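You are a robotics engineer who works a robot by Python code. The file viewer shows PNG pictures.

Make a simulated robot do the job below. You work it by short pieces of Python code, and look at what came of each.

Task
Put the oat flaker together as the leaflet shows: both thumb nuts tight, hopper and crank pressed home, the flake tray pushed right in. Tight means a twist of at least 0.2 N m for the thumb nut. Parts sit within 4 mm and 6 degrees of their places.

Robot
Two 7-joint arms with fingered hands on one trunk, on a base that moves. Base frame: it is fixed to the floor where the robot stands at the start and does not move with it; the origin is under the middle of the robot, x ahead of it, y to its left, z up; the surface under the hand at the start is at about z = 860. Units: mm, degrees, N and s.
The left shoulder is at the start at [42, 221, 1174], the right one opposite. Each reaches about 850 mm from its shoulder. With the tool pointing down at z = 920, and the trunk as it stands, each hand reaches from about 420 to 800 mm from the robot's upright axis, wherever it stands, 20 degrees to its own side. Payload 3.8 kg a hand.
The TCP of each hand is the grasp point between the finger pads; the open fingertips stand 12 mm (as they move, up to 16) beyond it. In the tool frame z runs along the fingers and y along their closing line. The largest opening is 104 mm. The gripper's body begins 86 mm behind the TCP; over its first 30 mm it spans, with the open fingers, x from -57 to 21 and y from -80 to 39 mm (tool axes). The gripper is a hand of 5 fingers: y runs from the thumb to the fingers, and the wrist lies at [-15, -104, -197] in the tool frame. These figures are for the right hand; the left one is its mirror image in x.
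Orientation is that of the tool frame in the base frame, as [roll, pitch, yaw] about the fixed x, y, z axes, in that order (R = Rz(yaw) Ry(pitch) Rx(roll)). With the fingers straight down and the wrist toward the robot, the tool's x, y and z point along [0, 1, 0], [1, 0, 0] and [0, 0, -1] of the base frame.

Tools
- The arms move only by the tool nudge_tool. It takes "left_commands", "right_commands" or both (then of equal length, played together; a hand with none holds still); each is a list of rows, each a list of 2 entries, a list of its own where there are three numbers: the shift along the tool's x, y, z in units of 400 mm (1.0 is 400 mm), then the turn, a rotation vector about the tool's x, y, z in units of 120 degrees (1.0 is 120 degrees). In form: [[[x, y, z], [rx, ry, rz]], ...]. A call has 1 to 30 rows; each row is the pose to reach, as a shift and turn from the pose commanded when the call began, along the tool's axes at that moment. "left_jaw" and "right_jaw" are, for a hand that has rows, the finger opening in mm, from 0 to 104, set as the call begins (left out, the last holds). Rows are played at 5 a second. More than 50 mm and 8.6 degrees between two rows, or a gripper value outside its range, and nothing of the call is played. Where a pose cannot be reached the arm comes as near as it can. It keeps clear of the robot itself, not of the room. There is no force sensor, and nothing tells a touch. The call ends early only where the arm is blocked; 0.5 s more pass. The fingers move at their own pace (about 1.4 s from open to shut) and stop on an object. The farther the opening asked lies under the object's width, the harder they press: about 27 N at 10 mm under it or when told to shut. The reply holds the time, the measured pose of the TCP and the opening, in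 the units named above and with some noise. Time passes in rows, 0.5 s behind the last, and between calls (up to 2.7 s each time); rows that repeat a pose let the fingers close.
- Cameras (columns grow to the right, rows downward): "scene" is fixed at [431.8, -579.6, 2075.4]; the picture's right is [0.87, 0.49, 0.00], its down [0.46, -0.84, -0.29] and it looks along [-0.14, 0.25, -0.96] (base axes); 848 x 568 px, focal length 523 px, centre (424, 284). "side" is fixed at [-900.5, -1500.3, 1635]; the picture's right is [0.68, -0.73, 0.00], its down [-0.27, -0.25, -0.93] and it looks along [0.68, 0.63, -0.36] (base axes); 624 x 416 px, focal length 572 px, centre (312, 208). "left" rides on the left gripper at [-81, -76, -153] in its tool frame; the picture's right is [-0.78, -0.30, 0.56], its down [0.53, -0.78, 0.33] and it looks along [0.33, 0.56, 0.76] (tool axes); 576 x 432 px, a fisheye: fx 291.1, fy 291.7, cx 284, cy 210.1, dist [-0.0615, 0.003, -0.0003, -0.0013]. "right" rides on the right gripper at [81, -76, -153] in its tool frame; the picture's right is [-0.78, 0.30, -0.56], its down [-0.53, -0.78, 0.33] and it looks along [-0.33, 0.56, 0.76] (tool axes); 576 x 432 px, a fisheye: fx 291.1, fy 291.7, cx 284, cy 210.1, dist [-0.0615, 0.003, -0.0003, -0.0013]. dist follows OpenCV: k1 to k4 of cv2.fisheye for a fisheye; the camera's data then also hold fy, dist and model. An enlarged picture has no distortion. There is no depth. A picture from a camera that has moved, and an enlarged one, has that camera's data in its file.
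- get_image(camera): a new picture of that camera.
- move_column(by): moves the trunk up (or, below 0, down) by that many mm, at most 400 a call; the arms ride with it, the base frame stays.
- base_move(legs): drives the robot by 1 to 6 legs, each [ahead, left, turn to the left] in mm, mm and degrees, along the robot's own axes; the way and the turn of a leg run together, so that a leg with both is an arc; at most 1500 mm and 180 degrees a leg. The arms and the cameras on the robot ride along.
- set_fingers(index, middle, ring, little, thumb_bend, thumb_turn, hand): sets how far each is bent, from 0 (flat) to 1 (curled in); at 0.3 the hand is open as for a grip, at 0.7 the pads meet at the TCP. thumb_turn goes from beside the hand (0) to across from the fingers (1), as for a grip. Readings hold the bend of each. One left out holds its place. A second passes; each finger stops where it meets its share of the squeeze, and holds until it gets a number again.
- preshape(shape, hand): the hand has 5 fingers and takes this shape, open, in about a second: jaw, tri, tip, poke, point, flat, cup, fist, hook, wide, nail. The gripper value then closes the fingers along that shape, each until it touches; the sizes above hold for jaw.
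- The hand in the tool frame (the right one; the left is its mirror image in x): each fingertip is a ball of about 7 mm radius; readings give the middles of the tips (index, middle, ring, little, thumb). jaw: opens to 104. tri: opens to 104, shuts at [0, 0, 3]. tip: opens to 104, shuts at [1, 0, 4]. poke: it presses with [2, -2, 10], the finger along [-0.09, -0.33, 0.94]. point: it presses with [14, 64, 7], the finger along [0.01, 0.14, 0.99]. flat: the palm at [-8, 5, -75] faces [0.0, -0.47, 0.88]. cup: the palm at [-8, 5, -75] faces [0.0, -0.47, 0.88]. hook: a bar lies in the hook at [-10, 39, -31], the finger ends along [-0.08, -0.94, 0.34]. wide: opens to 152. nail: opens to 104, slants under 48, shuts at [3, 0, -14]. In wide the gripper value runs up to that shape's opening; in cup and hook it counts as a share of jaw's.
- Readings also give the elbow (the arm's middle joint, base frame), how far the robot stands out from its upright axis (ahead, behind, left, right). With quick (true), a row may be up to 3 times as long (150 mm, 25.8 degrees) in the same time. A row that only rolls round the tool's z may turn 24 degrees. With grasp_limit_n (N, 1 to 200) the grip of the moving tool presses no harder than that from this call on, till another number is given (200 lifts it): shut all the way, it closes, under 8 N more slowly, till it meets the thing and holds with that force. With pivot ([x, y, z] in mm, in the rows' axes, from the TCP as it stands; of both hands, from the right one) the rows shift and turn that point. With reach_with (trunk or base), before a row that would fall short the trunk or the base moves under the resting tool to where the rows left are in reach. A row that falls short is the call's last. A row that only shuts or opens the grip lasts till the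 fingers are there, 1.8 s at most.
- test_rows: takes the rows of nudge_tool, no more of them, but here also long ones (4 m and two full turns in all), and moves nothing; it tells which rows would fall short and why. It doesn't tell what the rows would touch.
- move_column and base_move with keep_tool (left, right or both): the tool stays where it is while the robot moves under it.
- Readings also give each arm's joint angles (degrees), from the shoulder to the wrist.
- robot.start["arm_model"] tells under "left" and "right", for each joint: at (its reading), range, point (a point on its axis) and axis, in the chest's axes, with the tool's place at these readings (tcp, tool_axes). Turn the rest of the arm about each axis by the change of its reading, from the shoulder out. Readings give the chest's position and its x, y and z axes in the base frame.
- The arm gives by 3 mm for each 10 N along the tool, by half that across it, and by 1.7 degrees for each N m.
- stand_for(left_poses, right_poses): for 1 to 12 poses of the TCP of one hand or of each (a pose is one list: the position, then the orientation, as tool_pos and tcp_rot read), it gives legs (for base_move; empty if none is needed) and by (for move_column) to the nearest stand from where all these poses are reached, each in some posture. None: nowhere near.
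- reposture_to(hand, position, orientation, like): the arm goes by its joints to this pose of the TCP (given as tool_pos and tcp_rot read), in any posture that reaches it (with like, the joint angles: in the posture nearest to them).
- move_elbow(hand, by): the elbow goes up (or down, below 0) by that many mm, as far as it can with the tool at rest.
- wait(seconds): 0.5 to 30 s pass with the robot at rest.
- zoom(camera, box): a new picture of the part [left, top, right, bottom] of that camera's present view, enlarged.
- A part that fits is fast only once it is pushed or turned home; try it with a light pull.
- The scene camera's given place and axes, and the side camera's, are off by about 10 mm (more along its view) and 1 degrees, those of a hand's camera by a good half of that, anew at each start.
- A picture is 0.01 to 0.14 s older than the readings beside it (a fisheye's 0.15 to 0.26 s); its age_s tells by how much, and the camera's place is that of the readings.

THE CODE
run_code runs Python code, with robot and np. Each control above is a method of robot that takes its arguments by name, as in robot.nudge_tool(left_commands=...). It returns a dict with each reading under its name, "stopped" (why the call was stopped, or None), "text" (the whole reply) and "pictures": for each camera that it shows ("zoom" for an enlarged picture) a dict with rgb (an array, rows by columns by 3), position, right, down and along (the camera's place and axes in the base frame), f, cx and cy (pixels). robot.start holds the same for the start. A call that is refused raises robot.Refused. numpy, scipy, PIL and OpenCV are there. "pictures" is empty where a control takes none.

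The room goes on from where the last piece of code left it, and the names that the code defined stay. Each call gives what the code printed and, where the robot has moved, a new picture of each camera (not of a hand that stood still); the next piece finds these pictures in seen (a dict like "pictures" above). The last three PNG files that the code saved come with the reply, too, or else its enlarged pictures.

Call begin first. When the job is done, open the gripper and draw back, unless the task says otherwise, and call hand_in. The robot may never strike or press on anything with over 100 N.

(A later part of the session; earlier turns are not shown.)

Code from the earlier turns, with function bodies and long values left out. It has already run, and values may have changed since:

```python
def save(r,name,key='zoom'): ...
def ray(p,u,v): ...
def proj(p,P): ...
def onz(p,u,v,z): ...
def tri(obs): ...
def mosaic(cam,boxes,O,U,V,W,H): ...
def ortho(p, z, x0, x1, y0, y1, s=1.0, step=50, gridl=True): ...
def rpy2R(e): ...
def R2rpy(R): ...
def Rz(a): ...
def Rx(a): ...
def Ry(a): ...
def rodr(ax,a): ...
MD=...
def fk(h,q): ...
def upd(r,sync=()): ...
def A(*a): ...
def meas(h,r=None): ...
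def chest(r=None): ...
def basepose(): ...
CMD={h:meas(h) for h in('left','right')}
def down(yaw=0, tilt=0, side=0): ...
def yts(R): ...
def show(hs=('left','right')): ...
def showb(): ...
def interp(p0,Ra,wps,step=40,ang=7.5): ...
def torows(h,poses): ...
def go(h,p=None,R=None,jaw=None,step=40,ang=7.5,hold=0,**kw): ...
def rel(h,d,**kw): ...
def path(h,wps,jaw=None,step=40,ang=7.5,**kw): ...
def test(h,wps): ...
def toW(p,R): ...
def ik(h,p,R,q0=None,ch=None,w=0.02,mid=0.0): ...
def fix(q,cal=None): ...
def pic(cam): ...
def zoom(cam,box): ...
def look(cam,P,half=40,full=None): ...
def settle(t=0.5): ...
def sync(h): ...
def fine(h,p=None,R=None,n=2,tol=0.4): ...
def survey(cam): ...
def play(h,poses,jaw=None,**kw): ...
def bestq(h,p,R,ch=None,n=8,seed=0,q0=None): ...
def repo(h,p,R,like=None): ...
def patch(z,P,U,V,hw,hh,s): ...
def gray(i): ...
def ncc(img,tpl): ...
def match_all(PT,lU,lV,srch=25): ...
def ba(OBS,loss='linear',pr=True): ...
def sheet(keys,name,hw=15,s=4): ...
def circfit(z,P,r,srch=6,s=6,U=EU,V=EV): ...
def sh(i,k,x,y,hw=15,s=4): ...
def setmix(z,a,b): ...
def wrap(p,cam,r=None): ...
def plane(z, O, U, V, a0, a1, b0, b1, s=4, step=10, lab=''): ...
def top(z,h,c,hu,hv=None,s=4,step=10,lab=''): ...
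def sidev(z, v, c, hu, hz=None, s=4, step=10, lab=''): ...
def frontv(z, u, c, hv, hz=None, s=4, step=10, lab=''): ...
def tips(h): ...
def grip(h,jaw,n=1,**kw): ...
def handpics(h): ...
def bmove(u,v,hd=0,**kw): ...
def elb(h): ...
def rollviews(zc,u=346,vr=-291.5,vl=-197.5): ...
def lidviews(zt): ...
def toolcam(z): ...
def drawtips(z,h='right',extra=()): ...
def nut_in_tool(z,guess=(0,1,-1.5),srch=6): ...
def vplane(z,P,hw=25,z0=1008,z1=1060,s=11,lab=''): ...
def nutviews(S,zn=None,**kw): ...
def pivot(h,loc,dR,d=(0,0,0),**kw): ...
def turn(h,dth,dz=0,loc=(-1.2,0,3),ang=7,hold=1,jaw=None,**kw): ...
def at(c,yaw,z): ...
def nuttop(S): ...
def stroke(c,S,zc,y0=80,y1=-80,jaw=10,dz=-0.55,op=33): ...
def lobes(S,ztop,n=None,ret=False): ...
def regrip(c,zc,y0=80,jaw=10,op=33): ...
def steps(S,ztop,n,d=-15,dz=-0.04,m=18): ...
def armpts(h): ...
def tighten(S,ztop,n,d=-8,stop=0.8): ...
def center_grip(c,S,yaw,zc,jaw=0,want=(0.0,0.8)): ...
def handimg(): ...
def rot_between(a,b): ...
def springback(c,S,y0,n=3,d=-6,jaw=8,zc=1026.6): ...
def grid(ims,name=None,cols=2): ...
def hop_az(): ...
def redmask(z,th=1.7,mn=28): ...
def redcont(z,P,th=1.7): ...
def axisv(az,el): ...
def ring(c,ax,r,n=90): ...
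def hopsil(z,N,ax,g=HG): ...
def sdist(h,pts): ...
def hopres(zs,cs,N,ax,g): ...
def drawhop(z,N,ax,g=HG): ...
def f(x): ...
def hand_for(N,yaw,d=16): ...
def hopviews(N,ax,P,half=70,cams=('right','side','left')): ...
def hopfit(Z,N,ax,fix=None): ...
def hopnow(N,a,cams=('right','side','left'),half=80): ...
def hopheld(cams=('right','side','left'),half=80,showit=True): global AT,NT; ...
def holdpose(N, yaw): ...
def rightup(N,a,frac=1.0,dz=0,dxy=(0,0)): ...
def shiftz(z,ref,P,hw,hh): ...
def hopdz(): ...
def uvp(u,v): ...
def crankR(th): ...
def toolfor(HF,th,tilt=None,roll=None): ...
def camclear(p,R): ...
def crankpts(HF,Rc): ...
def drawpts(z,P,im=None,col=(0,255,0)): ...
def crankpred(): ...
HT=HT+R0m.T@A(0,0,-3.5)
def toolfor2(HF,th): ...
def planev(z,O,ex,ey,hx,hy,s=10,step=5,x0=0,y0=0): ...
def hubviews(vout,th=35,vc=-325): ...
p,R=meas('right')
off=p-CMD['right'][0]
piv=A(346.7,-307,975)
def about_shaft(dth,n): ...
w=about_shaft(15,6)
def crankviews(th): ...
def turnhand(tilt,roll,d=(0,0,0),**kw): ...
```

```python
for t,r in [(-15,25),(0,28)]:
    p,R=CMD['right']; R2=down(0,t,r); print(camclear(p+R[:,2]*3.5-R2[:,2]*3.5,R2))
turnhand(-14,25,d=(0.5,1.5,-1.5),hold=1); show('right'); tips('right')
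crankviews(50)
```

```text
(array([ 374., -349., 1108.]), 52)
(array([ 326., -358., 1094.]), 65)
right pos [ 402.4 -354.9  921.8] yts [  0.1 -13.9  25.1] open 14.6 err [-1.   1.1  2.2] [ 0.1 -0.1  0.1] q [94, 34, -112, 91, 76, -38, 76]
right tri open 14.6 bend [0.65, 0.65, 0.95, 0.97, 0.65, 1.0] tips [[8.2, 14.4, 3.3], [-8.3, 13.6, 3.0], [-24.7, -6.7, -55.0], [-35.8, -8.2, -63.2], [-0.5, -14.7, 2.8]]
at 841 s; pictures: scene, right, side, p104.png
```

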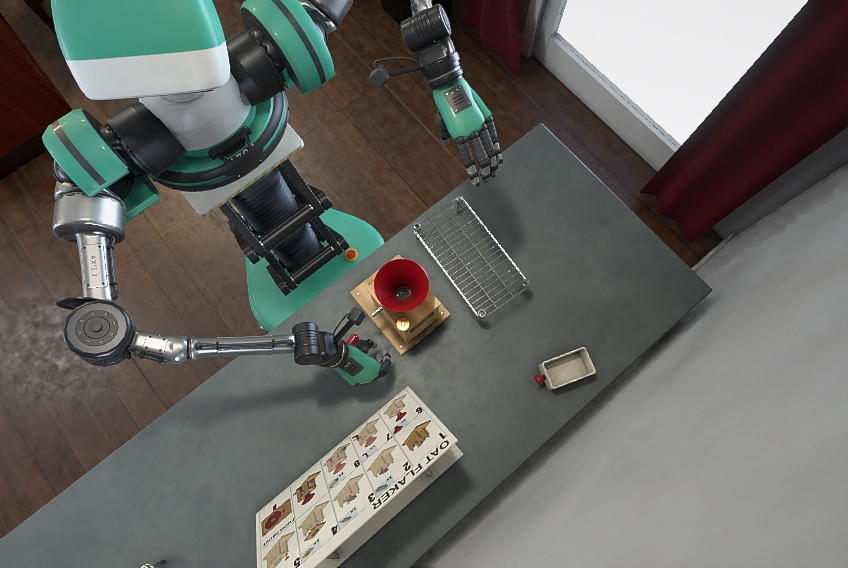

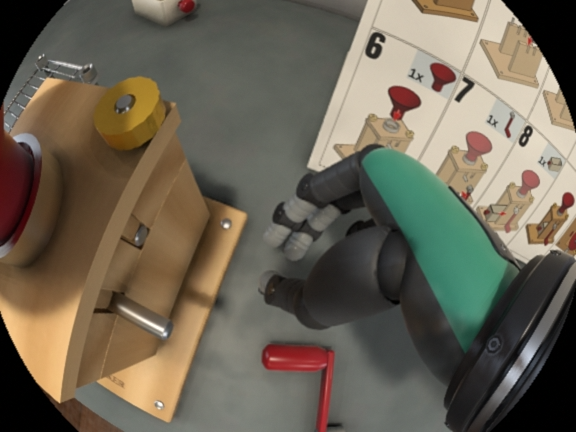

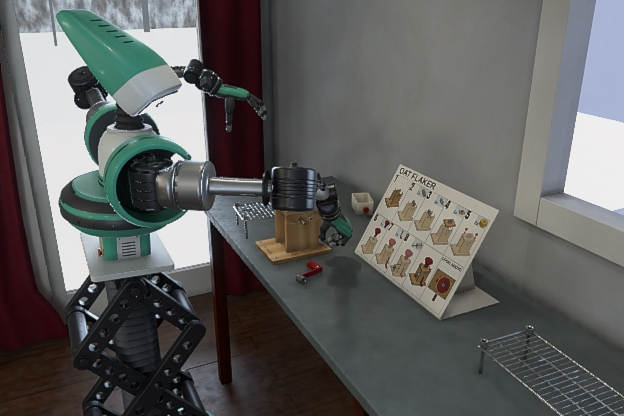

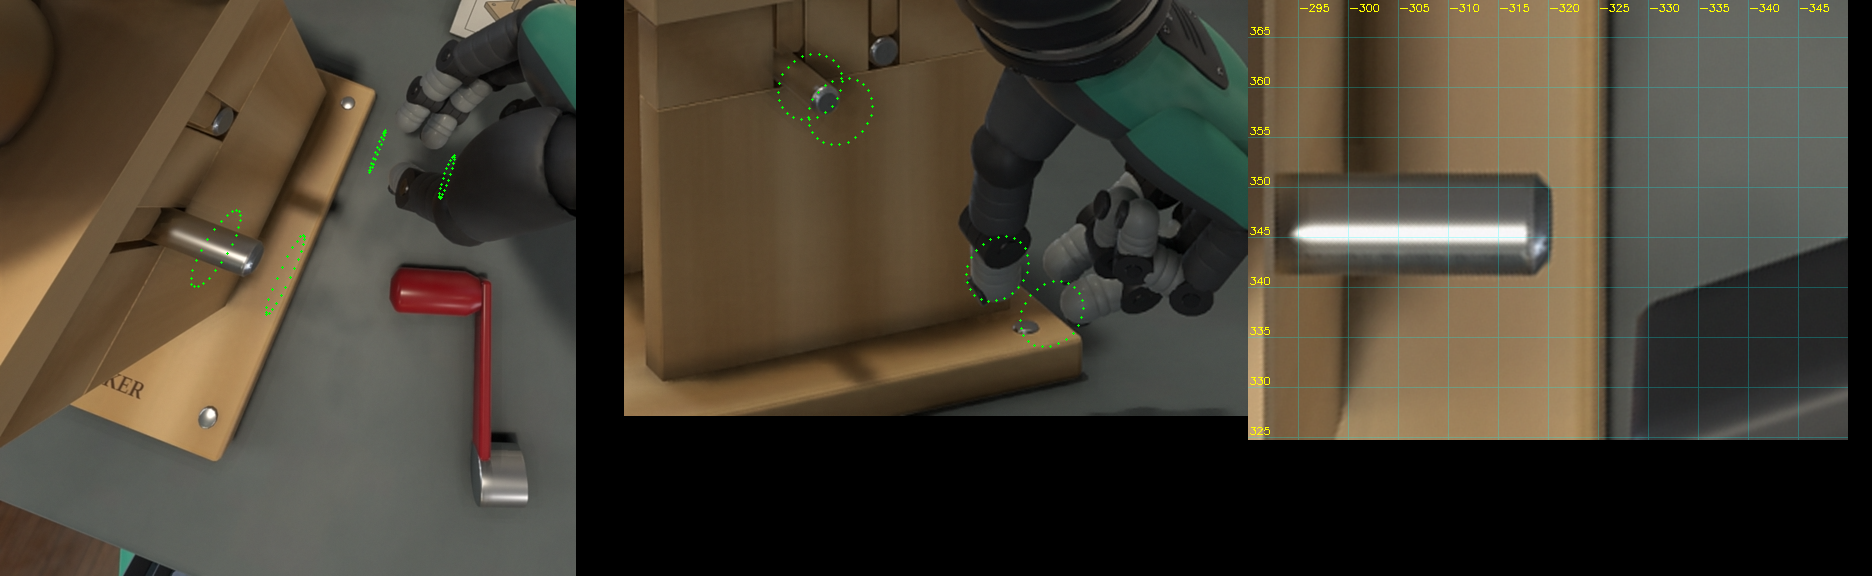

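```python
grip('right',30,n=1,grasp_limit_n=200)
rel('right',(0,-50,40),step=20)
go('right',A(330,-600,1060),down(10,10,10),step=30); show('right'); settle(0.6)
P=A(300,-400,871)
zc=look('scene',P,100); zd=look('side',P,90); zr=look('right',P,100)
grid([top(zc,871,(300,-400),80,60,s=6),zd['rgb'],zr['rgb']],cols=3)
```

```text
right pos [ 328.9 -599.5 1062. ] yts [10.1 10.2 10. ] open 29.5 err [-1.1  0.5  2. ] [ 0.  -0.2  0.1] q [110, 90, -109, 126, 72, -43, 37]
at 846 s; pictures: scene, right, side
```

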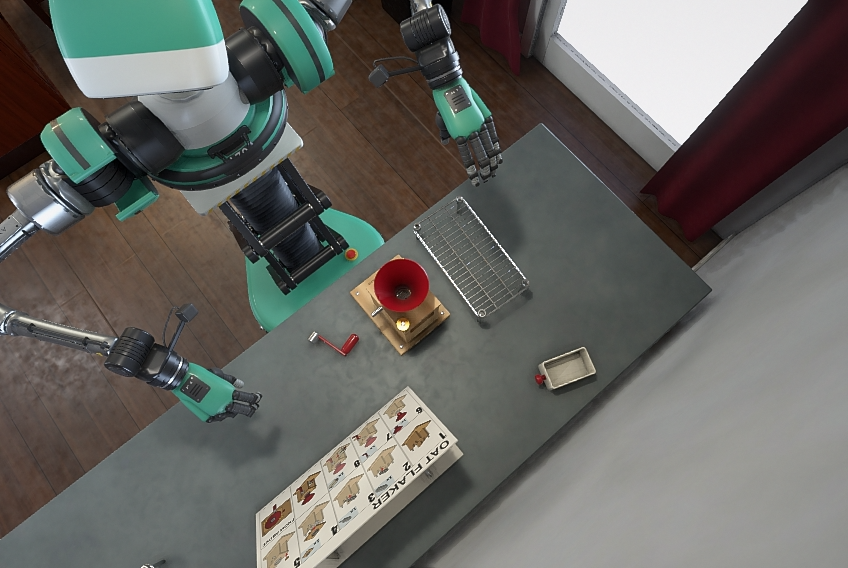

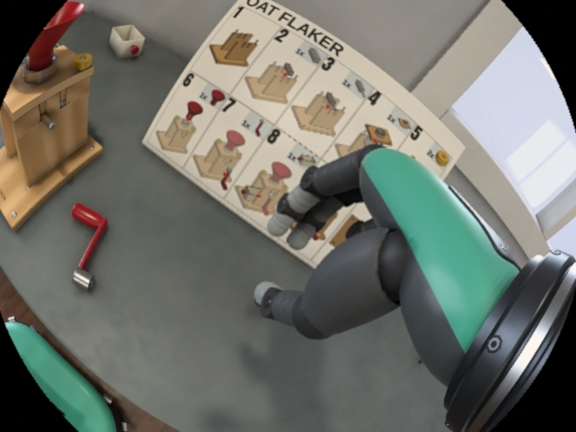

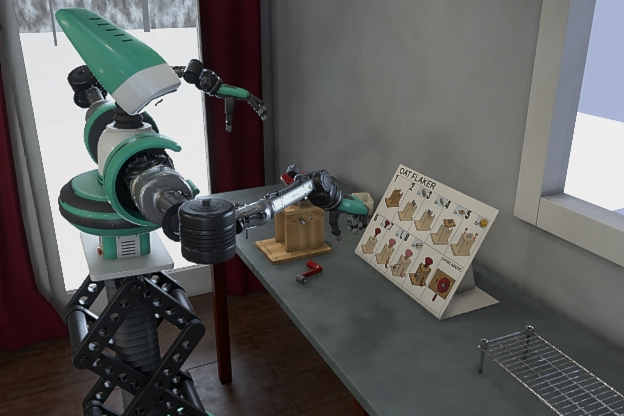

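```python
grid([top(zc,871,(310,-410),70,55,s=7),zd['rgb']],cols=2)
```

```text
at 846 s; pictures: p106.png
```

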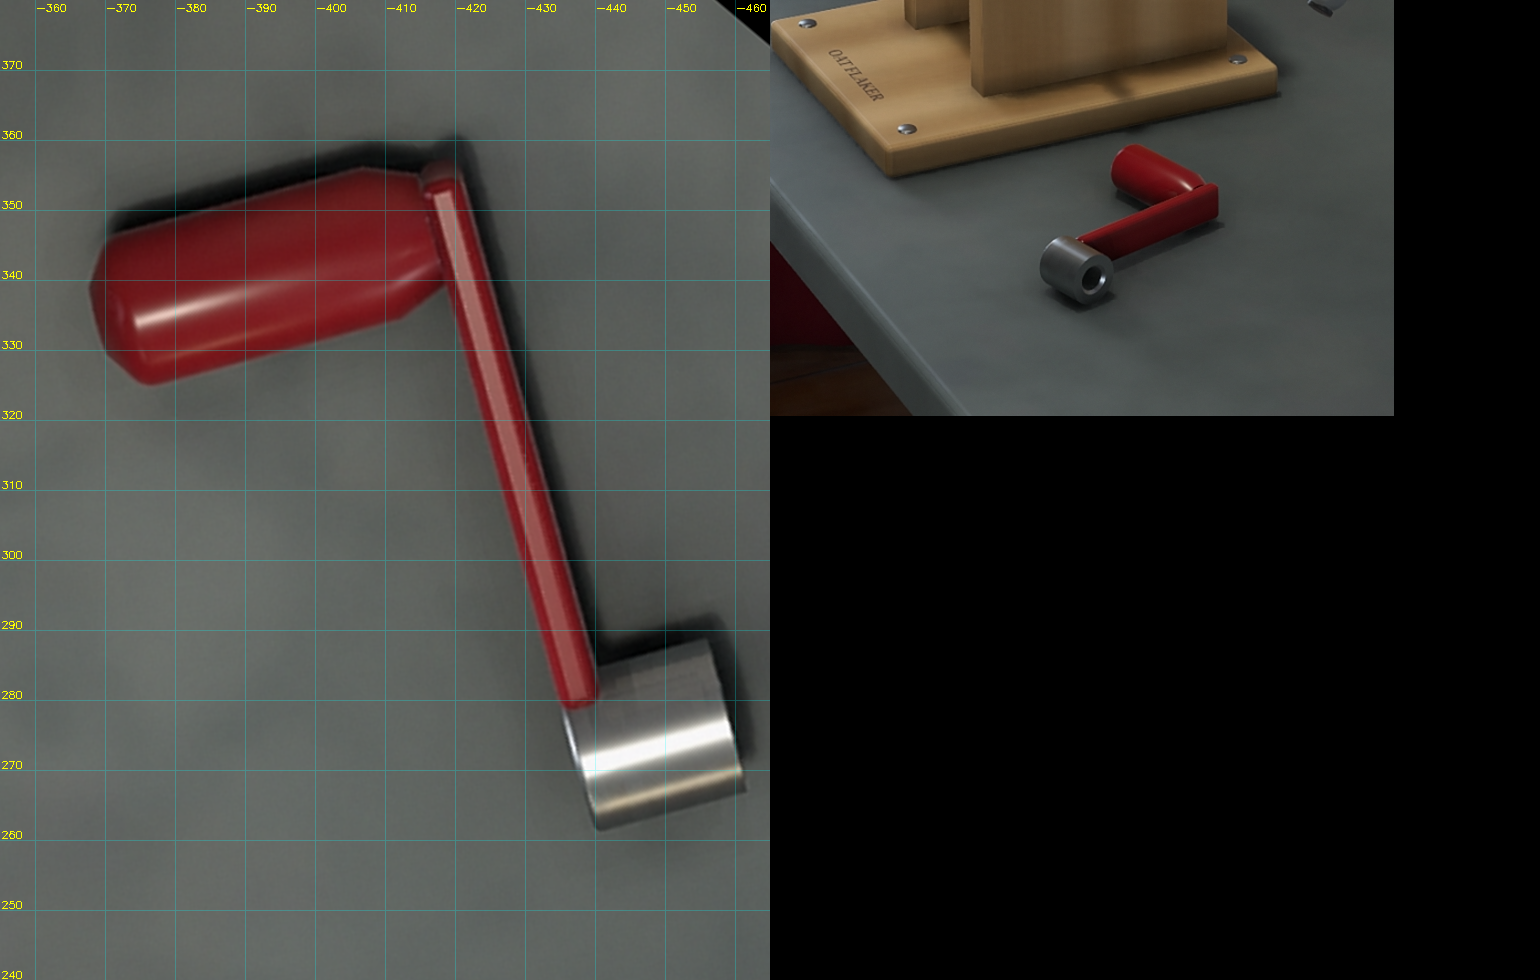

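```python
a1=axisv(-75.6,0); r1=axisv(14.4,0)
HF1=A(277.9,-458.9,871)
Rc1=np.stack([r1,a1,np.cross(r1,a1)],1)     # columns r,a,r x a (down)
RcF=Ry(90)
def platepick(beta,gam,rr=24):
    R=down(104.4,-gam,-beta); g=HF1+rr*r1-19.3*a1+A(0,0,1.0)
    return g-R[:,2]*3.5,R
def carry(p,R,HF,Rc): return HF+Rc@(Rc1.T@(p-HF1)),Rc@Rc1.T@R
pk,Rk=platepick(20,0); pf,Rf=carry(pk,Rk,A(346.7,-303.5,975),RcF)
print(pk,Rk.round(2)); print(pf,Rf.round(2)); print('wrist',pf+Rf@A(-15,-104,-197),'cam',pf+Rf@A(81,-76,-153))
def multiq(p,R,ch,n=14):
    rng=np.random.default_rng(0); lo,hi=MD['right']['rng'].T; out=[]
    for k in range(n):
        s0=A(*[60,45,-60]).tolist()+[90]+list(rng.uniform(lo[4:],hi[4:]))
        s0[:3]=np.array(s0[:3])+rng.normal(0,20,3)
        q,e=ik('right',p,R,np.array(s0),ch,w=0.002,mid=1)
        if e<2 and not any(np.abs(q-o).max()<12 for o in out): out.append(q)
    return out
for base in [(-135,-330),(-230,-330),(-230,-150),(-300,-100),(-230,-500)]:
    ch=(A(base[0]-13,base[1],1200),Ry(5))
    print(base)
    for lab,(p,R) in [('pick',(pk,Rk)),('final',(pf,Rf))]:
        for q in multiq(p,R,ch)[:4]: print('   ',lab,q.round().astype(int).tolist(),(ch[0]+fk('right',q)[2]@ch[1].T).round()[[3,5]].tolist())
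```

```text
[ 295.19 -434.54  875.29] [[-0.91 -0.25  0.33]
 [-0.23  0.97  0.09]
 [-0.34  0.   -0.94]]
[ 342.41 -322.8   952.2 ] [[ 0.34 -0.    0.94]
 [-0.   -1.    0.  ]
 [ 0.94  0.   -0.34]]
wrist [ 152.16 -218.8  1005.48] cam [ 226.34 -246.8  1080.64]
(-135, -330)
    pick [45, 54, -53, 111, 87, -59, -70] [[28.0, -772.0, 1061.0], [270.0, -549.0, 1066.0]]
    pick [61, 58, -73, 111, -86, 50, 110] [[43.0, -785.0, 1106.0], [269.0, -549.0, 1066.0]]
    pick [41, 52, -49, 111, -95, 61, 110] [[24.0, -768.0, 1050.0], [269.0, -549.0, 1066.0]]
    pick [25, 38, -27, 111, 73, -78, -74] [[-0.0, -718.0, 981.0], [270.0, -549.0, 1066.0]]
    final [15, -11, -52, 95, 106, 97, -31] [[-41.0, -472.0, 922.0], [152.0, -218.0, 1006.0]]
    final [15, -11, -52, 95, -74, -97, 149] [[-41.0, -472.0, 922.0], [152.0, -218.0, 1006.0]]
    final [106, -14, -131, 95, -121, 109, 48] [[168.0, -458.0, 1231.0], [152.0, -218.0, 1006.0]]
(-230, -330)
    pick [50, 38, -48, 87, 86, -69, -81] [[-15.0, -712.0, 1039.0], [270.0, -549.0, 1066.0]]
    pick [71, 46, -79, 87, -75, 54, 97] [[5.0, -739.0, 1112.0], [269.0, -549.0, 1066.0]]
    pick [54, 40, -54, 87, -90, 65, 99] [[-11.0, -721.0, 1055.0], [269.0, -549.0, 1066.0]]
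    final [90, -5, -118, 77, 32, -108, -155] [[83.0, -501.0, 1160.0], [152.0, -218.0, 1006.0]]
    final [33, -11, -50, 77, 120, 95, -25] [[-53.0, -472.0, 958.0], [152.0, -218.0, 1006.0]]
    final [33, -11, -49, 77, -60, -95, 155] [[-53.0, -472.0, 958.0], [152.0, -218.0, 1006.0]]
    final [98, -10, -128, 77, -135, 103, 32] [[81.0, -479.0, 1194.0], [152.0, -218.0, 1006.0]]
(-230, -150)
    pick [50, 54, -45, 77, 104, -75, -104] [[-56.0, -595.0, 1078.0], [270.0, -549.0, 1066.0]]
    pick [60, 58, -61, 77, -67, 69, 74] [[-52.0, -606.0, 1108.0], [269.0, -549.0, 1066.0]]
    pick [51, 55, -47, 77, -75, 74, 76] [[-56.0, -597.0, 1082.0], [269.0, -549.0, 1066.0]]
    pick [71, 61, -78, 77, -58, 64, 72] [[-47.0, -611.0, 1134.0], [269.0, -549.0, 1066.0]]
    final [95, 28, -122, 103, 20, -103, -154] [[67.0, -484.0, 1180.0], [152.0, -218.0, 1006.0]]
    final [15, 2, -27, 103, 121, 76, -40] [[-126.0, -370.0, 914.0], [152.0, -218.0, 1006.0]]
    final [22, 14, -38, 103, -49, -86, 147] [[-95.0, -423.0, 929.0], [152.0, -218.0, 1006.0]]
    final [107, 18, -137, 103, -146, 97, 38] [[79.0, -443.0, 1235.0], [152.0, -218.0, 1006.0]]
(-300, -100)
    pick [67, 40, -52, 40, 103, -84, -121] [[-52.0, -489.0, 1102.0], [270.0, -549.0, 1066.0]]
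    pick [74, 42, -69, 40, -63, 80, 58] [[-51.0, -497.0, 1121.0], [269.0, -549.0, 1066.0]]
    pick [79, 43, -84, 40, -51, 77, 56] [[-48.0, -499.0, 1136.0], [269.0, -549.0, 1066.0]]
    final [96, 29, -124, 91, 19, -89, -158] [[-7.0, -443.0, 1187.0], [152.0, -218.0, 1006.0]]
    final [24, 3, -19, 91, 126, 68, -40] [[-150.0, -326.0, 930.0], [152.0, -218.0, 1006.0]]
    final [33, 19, -38, 91, -39, -80, 152] [[-119.0, -401.0, 961.0], [152.0, -218.0, 1006.0]]
    final [24, 3, -19, 91, -54, -67, 139] [[-150.0, -325.0, 930.0], [152.0, -218.0, 1006.0]]
(-230, -500)
    pick [61, 18, -63, 78, 78, -60, -66] [[42.0, -786.0, 1049.0], [270.0, -549.0, 1066.0]]
    pick [76, 22, -84, 78, -86, 48, 116] [[63.0, -803.0, 1106.0], [269.0, -549.0, 1066.0]]
    pick [116, 2, -147, 78, -160, -24, -121] [[79.0, -716.0, 1276.0], [270.0, -549.0, 1066.0]]
    pick [67, 20, -72, 78, -96, 55, 115] [[51.0, -795.0, 1071.0], [269.0, -549.0, 1066.0]]
at 846 s; pictures: none, as the robot has not moved
```

```python
for base in [(-230,-150,0),(-230,-60,0),(-200,-100,0),(-260,-100,0),(-230,-60,-15),(-230,-200,15)]:
    ch=(A(base[0],base[1],1240)+Rz(base[2])@A(-13,0,0),Rz(base[2])@Ry(3.5))
    print(base)
    for beta,gam in [(20,0),(25,12)]:
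        pk,Rk=platepick(beta,gam); pf,Rf=carry(pk,Rk,A(346.7,-303.5,975),RcF)
        q1,e1=ik('right',pk,Rk,np.array([70,55,-70,80,100,-65,-100.]),ch,w=0.002,mid=1)
        q2,e2=ik('right',pf,Rf,np.array([90,30,-115,100,20,-95,-150.]),ch,w=0.002,mid=1)
        print('   ',beta,gam,q1.round().astype(int).tolist(),round(e1,1),'|',q2.round().astype(int).tolist(),round(e2,1),(ch[0]+fk('right',q2)[2]@ch[1].T).round()[[3,5]].tolist())
```

```text
(-230, -150, 0)
    20 0 [51, 54, -55, 73, 109, -69, -109] 0.0 | [91, 23, -128, 98, 21, -101, -148] 0.0 [[73.0, -465.0, 1209.0], [152.0, -218.0, 1006.0]]
    25 12 [52, 60, -60, 86, 98, -59, -102] 0.0 | [94, 33, -128, 106, 13, -90, -157] 0.0 [[55.0, -508.0, 1221.0], [140.0, -260.0, 1022.0]]
(-230, -60, 0)
    20 0 [52, 55, -52, 58, 111, -78, -122] 0.0 | [87, 42, -123, 104, 7, -95, -155] 0.0 [[28.0, -456.0, 1196.0], [152.0, -218.0, 1006.0]]
    25 12 [49, 62, -54, 75, 104, -65, -117] 0.0 | [91, 50, -126, 110, 2, -81, -162] 0.0 [[2.0, -490.0, 1213.0], [140.0, -260.0, 1022.0]]
(-200, -100, 0)
    20 0 [45, 61, -50, 75, 112, -71, -114] 0.0 | [89, 36, -126, 108, 11, -102, -150] 0.0 [[75.0, -473.0, 1200.0], [152.0, -218.0, 1006.0]]
    25 12 [47, 68, -57, 89, 103, -59, -109] 0.0 | [91, 46, -127, 115, 4, -90, -160] 0.0 [[47.0, -513.0, 1211.0], [140.0, -260.0, 1022.0]]
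(-260, -100, 0)
    20 0 [55, 48, -51, 55, 107, -78, -119] 0.0 | [89, 31, -124, 95, 14, -94, -153] 0.0 [[27.0, -452.0, 1201.0], [152.0, -218.0, 1006.0]]
    25 12 [53, 55, -55, 72, 99, -66, -113] 0.0 | [93, 39, -127, 102, 9, -82, -160] 0.0 [[7.0, -488.0, 1219.0], [140.0, -260.0, 1022.0]]
(-230, -60, -15)
    20 0 [70, 22, -57, 23, 101, -86, -134] 0.0 | [90, 20, -126, 91, 12, -86, -155] 0.0 [[-9.0, -427.0, 1203.0], [152.0, -218.0, 1006.0]]
    25 12 [64, 36, -61, 55, 97, -73, -123] 0.0 | [95, 26, -130, 97, 9, -73, -160] 0.0 [[-26.0, -456.0, 1228.0], [140.0, -260.0, 1022.0]]
(-230, -200, 15)
    20 0 [30, 77, -46, 92, 119, -53, -105] 0.0 | [95, 31, -132, 106, 29, -109, -139] 0.0 [[140.0, -466.0, 1223.0], [152.0, -218.0, 1006.0]]
    25 12 [34, 81, -52, 103, 102, -44, -93] 0.0 | [91, 44, -126, 114, 13, -101, -154] 0.0 [[118.0, -529.0, 1211.0], [140.0, -260.0, 1022.0]]
at 846 s; pictures: none, as the robot has not moved
```

```python
bmove(-230,-130,0); show('right'); show('left')
cp,cR=chest()
BETA,GAM=22,8
pk,Rk=platepick(BETA,GAM); pf,Rf=carry(pk,Rk,A(346.7,-303.5,975),RcF)
pA=A(290,-450,960); pB=A(290,-400,1000)
qA,e1=ik('right',pA,Rk,np.array([70,55,-70,80,100,-65,-100.]),w=0.002,mid=1)
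qB,e2=ik('right',pB,Rf,np.array([90,30,-115,100,20,-95,-150.]),w=0.002,mid=1)
print(qA.round(),e1,qB.round(),e2)
WP=[]
for t in np.linspace(0,1,9):
    q=qA+(qB-qA)*t; a,b,pts,_=fk('right',q); p=cp+cR@a; R=cR@b; WP.append((p,R))
    print(round(t,2),p.round(),'z',R[:,2].round(2),'y',R[:,1].round(2),'cam',(p+R@A(81,-76,-153)).round())
```

```text
base [-231.3 -132.4    0. ] chest [-243.3 -129.9 1244.4] trunk [-316.0, 141.0] t 849.5
right pos [ 234.5 -400.8 1060.7] yts [10.   9.9 10.1] open 29.5 err [0. 0. 0.] [0. 0. 0.] q [110, 90, -109, 126, 72, -43, 37]
left pos [ 188.2  168.6 1222.2] yts [-9.9 15.   0.2] open 103.9 err [0. 0. 0.] [0. 0. 0.] q [41, 113, -16, 132, 95, -48, 31]
[  58.   64.  -57.   85.  106.  -72. -102.] 0.004313932748514451 [  93.   57. -124.  124.    0.  -93. -163.] 0.006629657112870834
0.0 [ 290. -450.  960.] z [ 0.39 -0.03 -0.92] y [-0.25  0.96 -0.14] cam [ 177. -541. 1081.]
0.12 [ 281. -457.  932.] z [ 0.48 -0.17 -0.86] y [-0.47  0.78 -0.41] cam [ 184. -539. 1072.]
0.25 [ 279. -466.  917.] z [ 0.58 -0.25 -0.78] y [-0.62  0.48 -0.62] cam [ 195. -533. 1073.]
0.38 [ 282. -473.  915.] z [ 0.68 -0.26 -0.68] y [-0.68  0.11 -0.72] cam [ 208. -519. 1082.]
0.5 [ 288. -474.  922.] z [ 0.77 -0.23 -0.59] y [-0.63 -0.27 -0.73] cam [ 218. -495. 1096.]
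0.62 [ 295. -468.  937.] z [ 0.84 -0.16 -0.51] y [-0.5  -0.6  -0.63] cam [ 221. -462. 1110.]
0.75 [ 300. -452.  956.] z [ 0.89 -0.06 -0.45] y [-0.3  -0.84 -0.46] cam [ 215. -422. 1122.]
0.88 [ 299. -429.  977.] z [ 0.91  0.03 -0.41] y [-0.07 -0.97 -0.24] cam [ 197. -380. 1130.]
1.0 [ 290. -400. 1000.] z [ 0.92  0.13 -0.37] y [ 0.14 -0.99 -0.  ] cam [ 169. -340. 1132.]
at 850 s; pictures: scene, right, left, side
```

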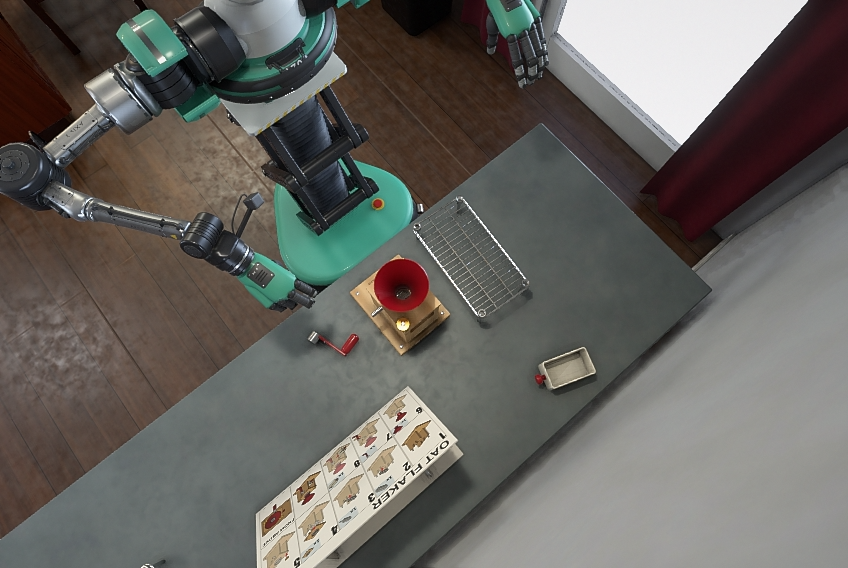

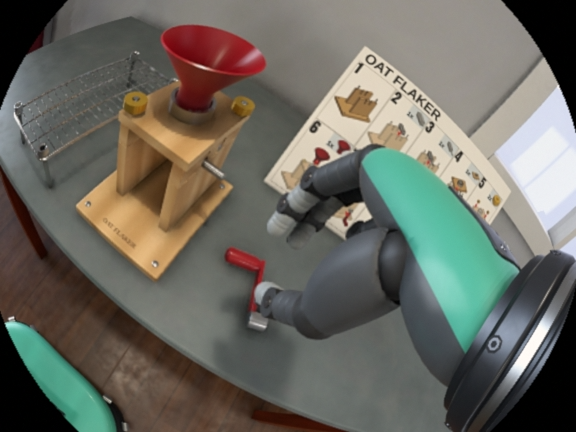

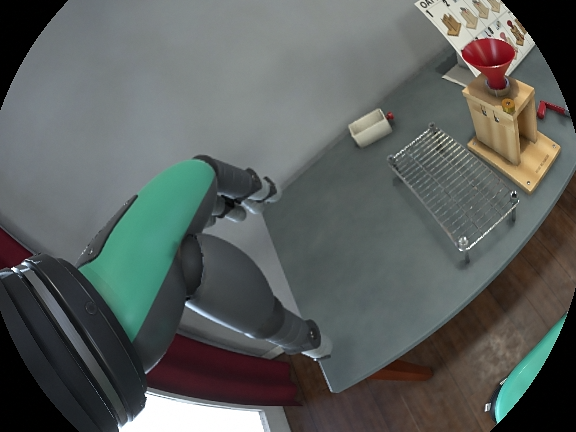

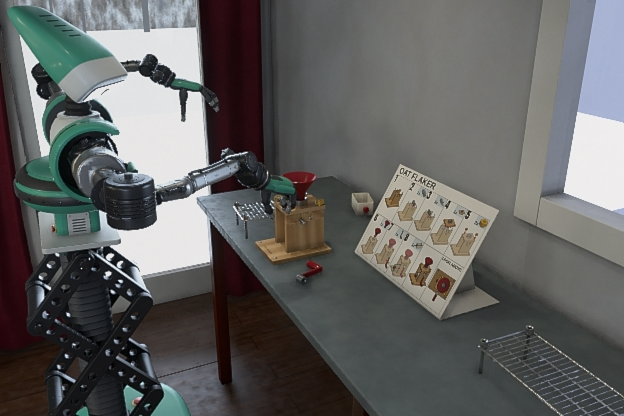

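```python
WP2=[(A(290,-460+8*i,985+2*i),R) for i,(p,R) in enumerate(WP)]
print(test('right',[(A(280,-450,1030),down(60,0,-10))]+WP2+[(pf+A(0,-45,0),Rf),(pf,Rf)]))
path('right',[(A(280,-450,1030),down(60,0,-10)),WP2[0]],jaw=4,step=30,ang=7); show('right')
path('right',WP2[1:],step=30,ang=7); show('right'); print(armpts('right'))
```

```text
every row is in reach
right fingertips at the last pose, as now bent (base frame): [[207.0, -446.0, 960.0], [201.0, -445.0, 944.0], [148.0, -403.0, 950.0], [138.0, -399.0, 942.0], [213.0, -403.0, 952.0]]
right pos [ 290.2 -459.1  985.8] yts [104.5  -8.2 -22. ] open 4.8 err [0.2 0.9 0.8] [-0.2 -0.1  0.1] q [97, 68, -104, 84, 125, -63, -108]
right pos [ 291.2 -395.1 1001.9] yts [-81.9  -0.1  67.9] open 4.9 err [1.2 0.9 0.9] [0.1 0.1 0.1] q [104, 51, -137, 124, 7, -93, -155]
[[-2.0, -565.0, 1259.0], [45.0, -494.0, 1191.0], [90.0, -318.0, 1062.0]]
at 859 s; pictures: scene, right, side
```

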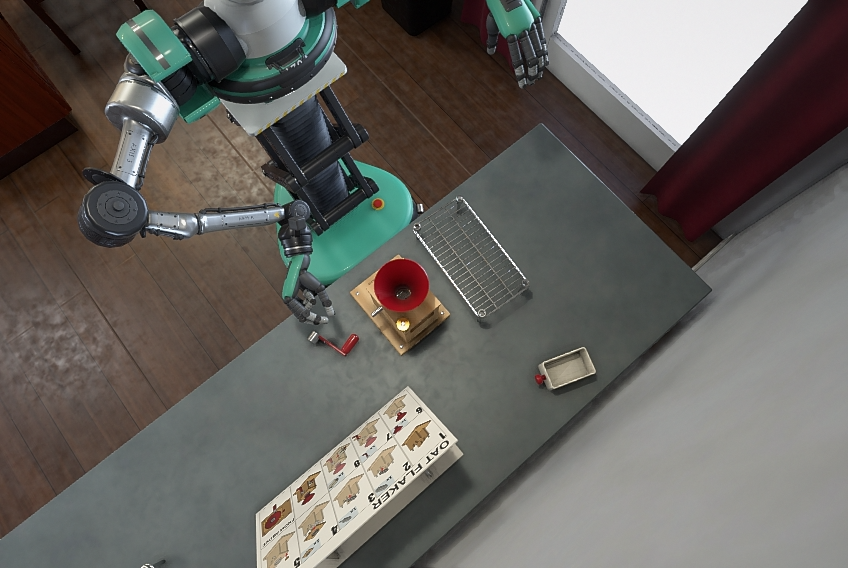

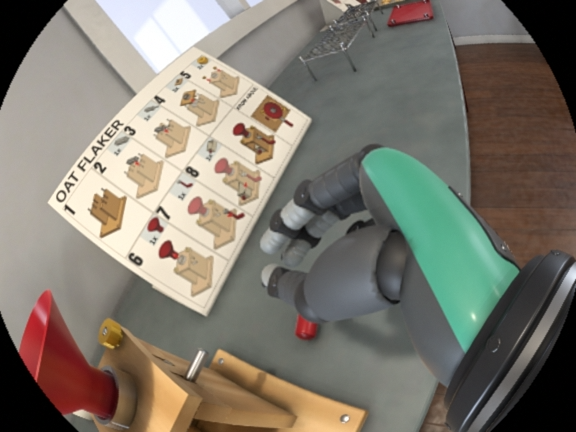

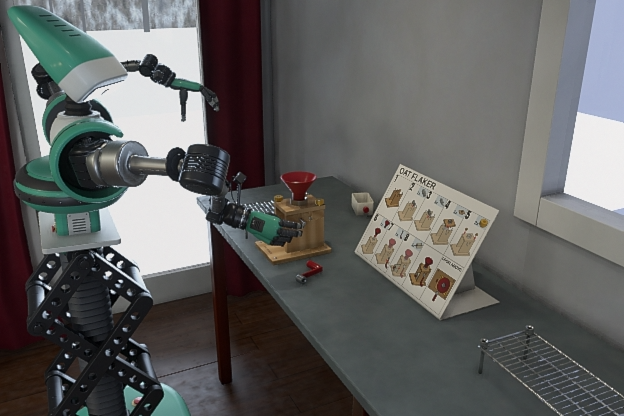

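```python
go('right',pf+A(0,-40,0),Rf,step=15); show('right'); tips('right'); settle(0.5)
zs=look('scene',A(290,-335,975),100)
print(pf)
grid([top(zs,958,(290,-335),85,75,s=6),top(zs,985,(290,-335),85,75,s=6)],cols=2)
```

```text
right pos [ 342.7 -362.8  951.8] yts [-82.1  -0.2  67.9] open 4.9 err [ 0.2  0.5 -0.5] [ 0.2  0.1 -0.1] q [94, 38, -132, 106, 10, -89, -152]
right tri open 4.9 bend [0.68, 0.69, 0.95, 0.96, 0.68, 1.0] tips [[8.9, 9.1, 4.5], [-8.5, 9.3, 3.7], [-25.2, -7.9, -55.9], [-35.9, -7.8, -61.6], [-0.2, -9.8, 3.3]]
[ 342.49 -323.25  952.31]
at 861 s; pictures: scene, right, side, p107.png
```

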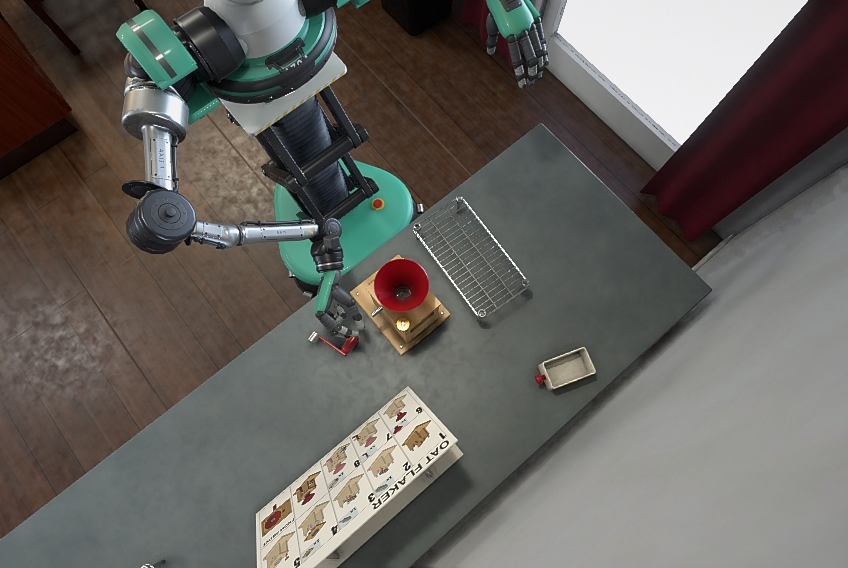

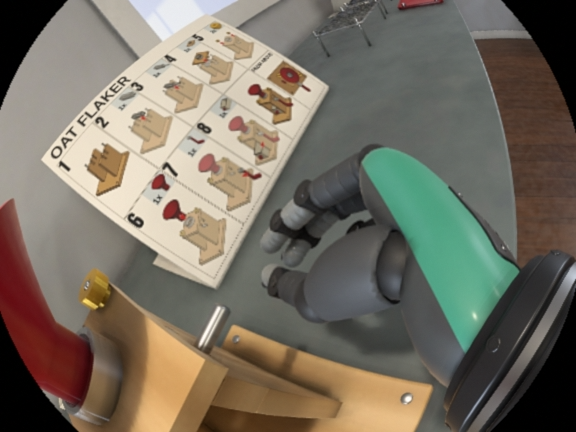

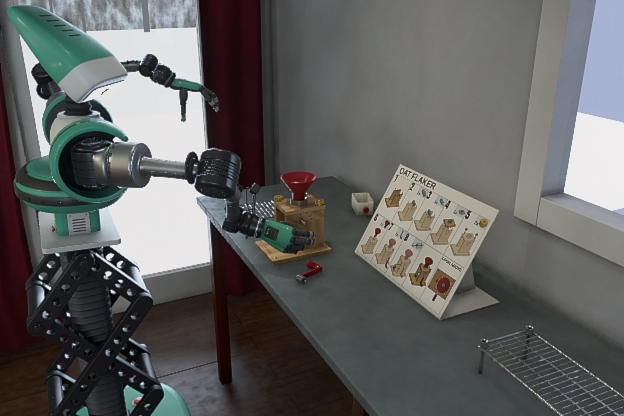

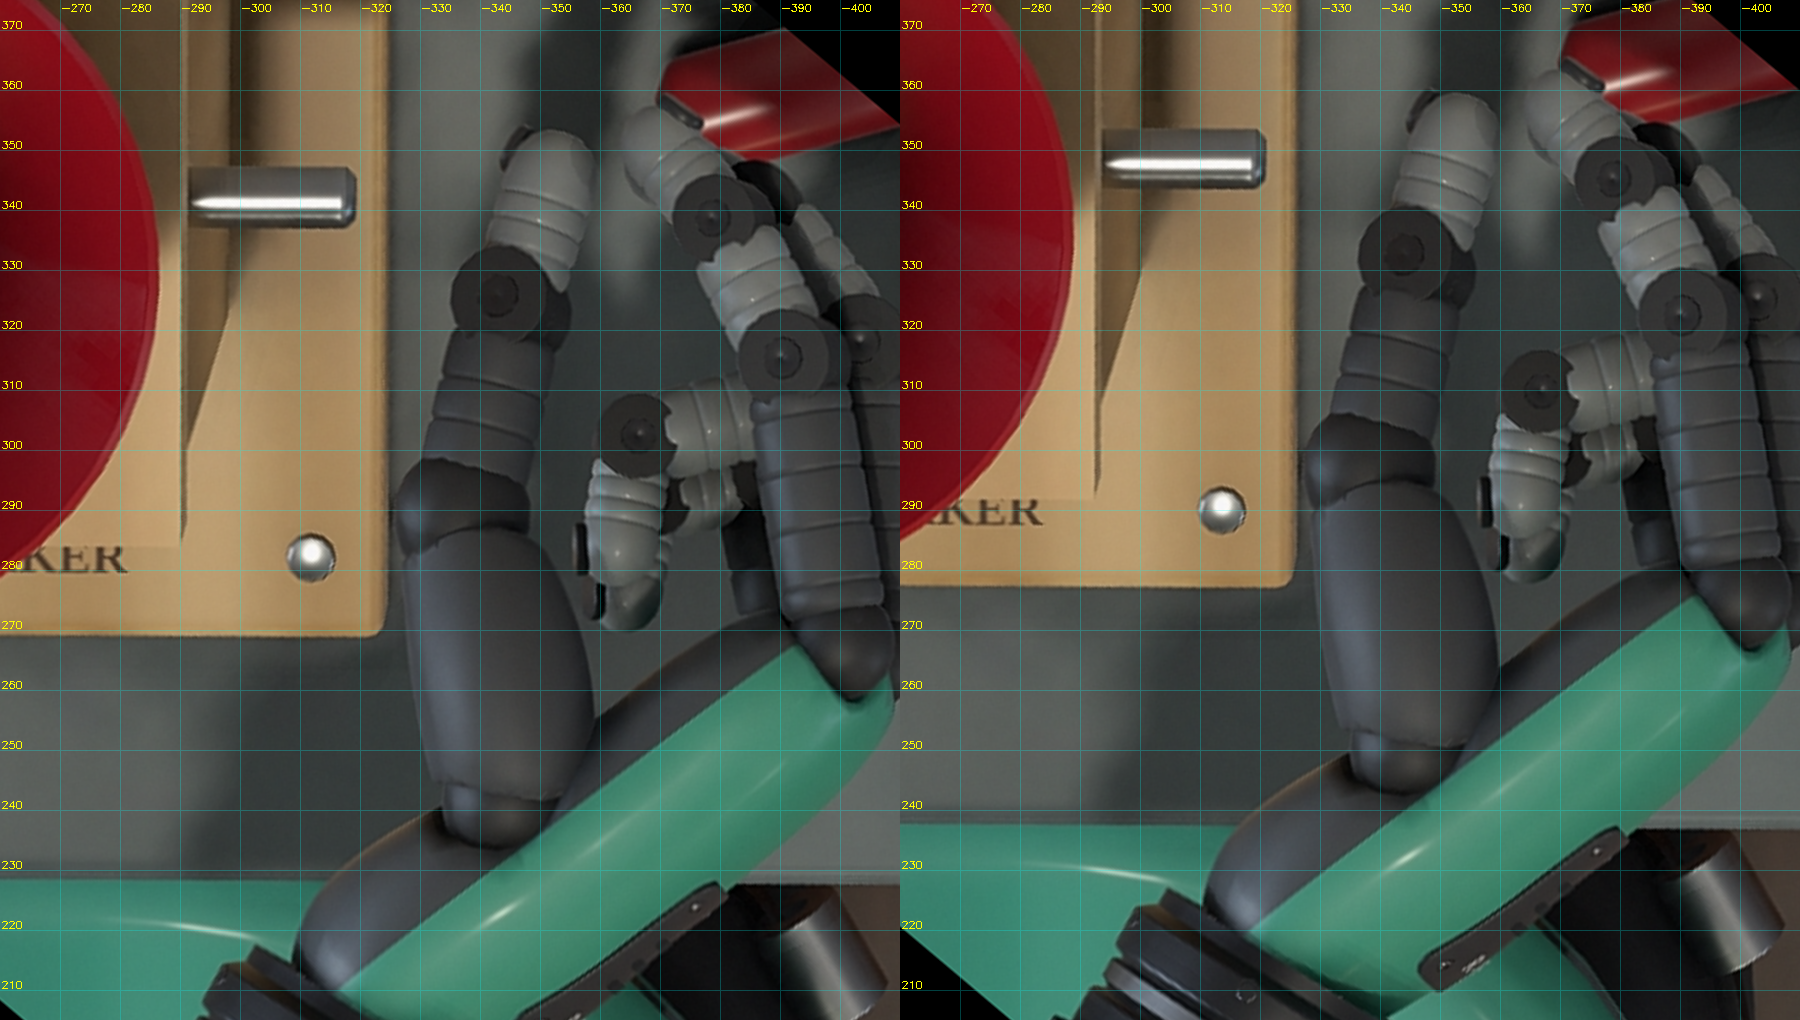

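```python
BETA,GAM=16,18
def platepick(beta,gam,rr=26):
    R=Rc1@RcF.T@Rz(gam)@Ry(beta)@down(-90,0,90); g=HF1+rr*r1-19.3*a1+A(0,0,3.0)
    return g-R[:,2]*3.5,R
pk,Rk=platepick(BETA,GAM); pf,Rf=carry(pk,Rk,A(346.7,-303.5,975),RcF)
print(pk.round(1),yts(Rk),pf.round(1),yts(Rf))
print(test('right',[(pf+A(0,-40,0),Rf),(pf,Rf)]))
path('right',WP2[::-1],jaw=26,step=30,ang=7); show('right')
go('right',pk-Rk[:,2]*40,Rk,step=20); show('right'); print(armpts('right')); settle(0.5)
def crankpts(HF,Rc):
    r,a=Rc[:,0],Rc[:,1]
    return np.vstack([ring(HF,a,11,24),ring(HF-22.3*a,a,11,24),ring(HF+79*r-30*a,a,11,24),ring(HF+79*r-67*a,a,11,24)])
c=HF1+r1*35-a1*25
zr=look('right',c,70); zd=look('side',c,60)
grid([drawpts(z,crankpts(HF1,Rc1)) for z in (zr,zd)],cols=2)
```

```text
[ 297.1 -433.   877.2] [104.4 -18.  -16. ] [ 340.5 -323.8  950. ] [-72.  -0.  74.]
every row is in reach
right fingertips at the last pose, as now bent (base frame): [[209.0, -433.0, 958.0], [204.0, -432.0, 941.0], [144.0, -412.0, 941.0], [134.0, -412.0, 933.0], [207.0, -413.0, 950.0]]
right pos [ 290.7 -459.3  983.9] yts [104.5  -8.1 -21.8] open 26.8 err [ 0.7  0.7 -1.1] [-0.1  0.1  0.1] q [85, 68, -88, 85, 119, -66, -105]
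right pos [ 284.4 -423.5  914.6] yts [104.5 -18.1 -16. ] open 26.8 err [0.9 0.7 0.8] [-0.1 -0.   0.1] q [84, 61, -96, 88, 104, -60, -91]
[[-40.0, -593.0, 1212.0], [63.0, -572.0, 1184.0], [255.0, -471.0, 1131.0]]
at 871 s; pictures: scene, right, side, p108.png
```

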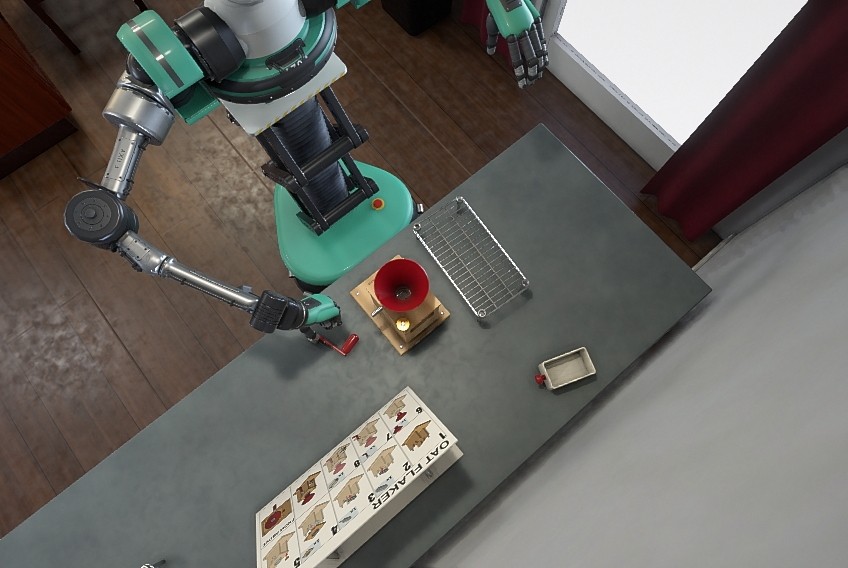

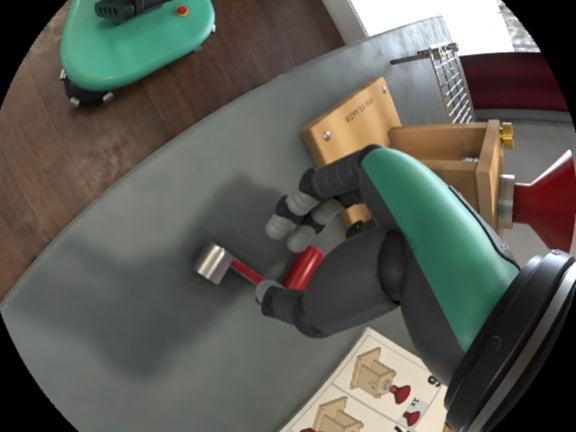

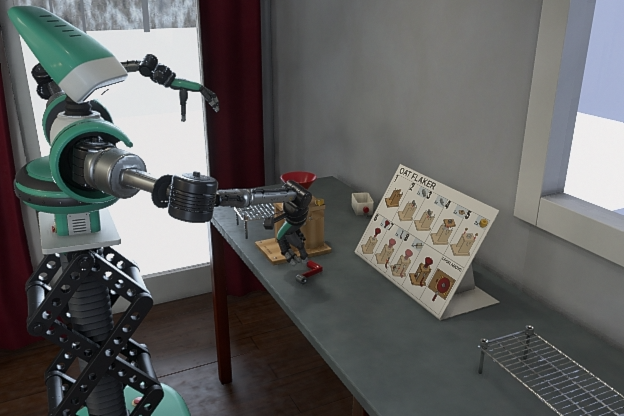

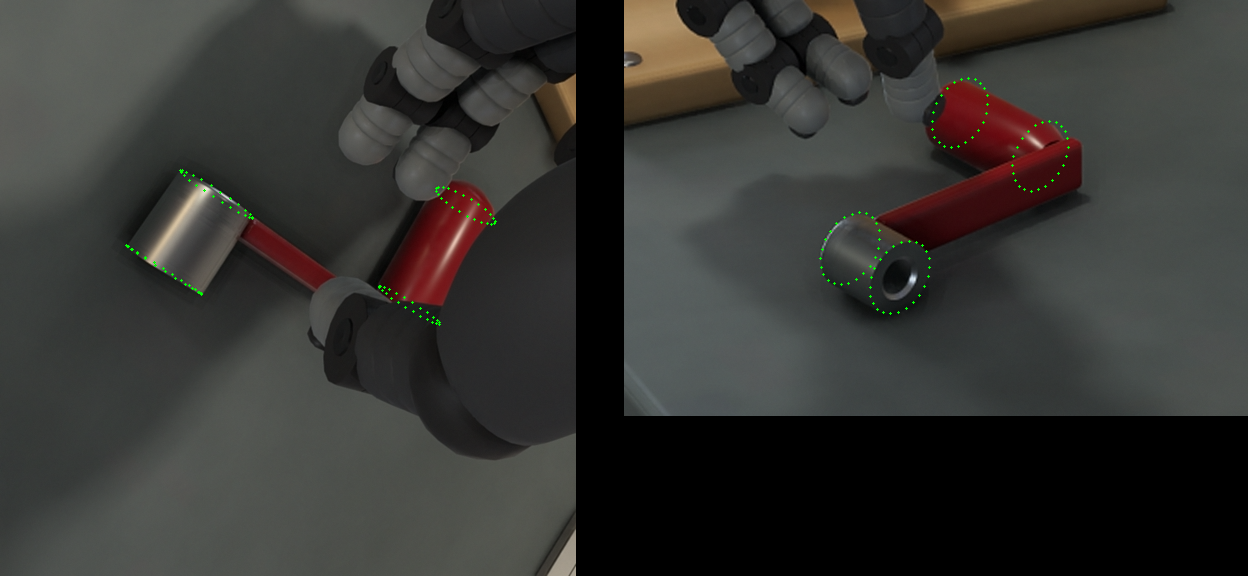

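```python
go('right',pk+A(0,0,22),Rk,step=10,jaw=14,hold=1); show('right')
err=meas('right')[0]-CMD['right'][0]
go('right',pk+A(0,0,1.5)-0.5*err,Rk,step=5,hold=1); show('right'); tips('right'); settle(0.5)
c=HF1+r1*26-a1*20
zr=look('right',c,45); zd=look('side',c,40)
grid([drawpts(z,crankpts(HF1,Rc1)) for z in (zr,zd)],cols=2)
```

```text
right pos [ 297.  -431.5  899. ] yts [104.5 -18.1 -16. ] open 12.3 err [-0.1  1.4 -0.2] [-0.1 -0.   0.1] q [82, 59, -95, 83, 106, -59, -95]
right pos [ 298.4 -432.8  879.5] yts [104.5 -18.1 -16. ] open 13.8 err [1.3 0.9 0.7] [-0.1 -0.   0.1] q [80, 58, -95, 81, 105, -57, -96]
right tri open 13.8 bend [0.65, 0.65, 0.95, 0.96, 0.65, 1.0] tips [[9.1, 14.2, 4.1], [-8.6, 14.3, 3.9], [-24.7, -6.5, -56.3], [-37.0, -7.5, -61.0], [-1.4, -15.2, 2.9]]
at 874 s; pictures: scene, right, side, p109.png
```

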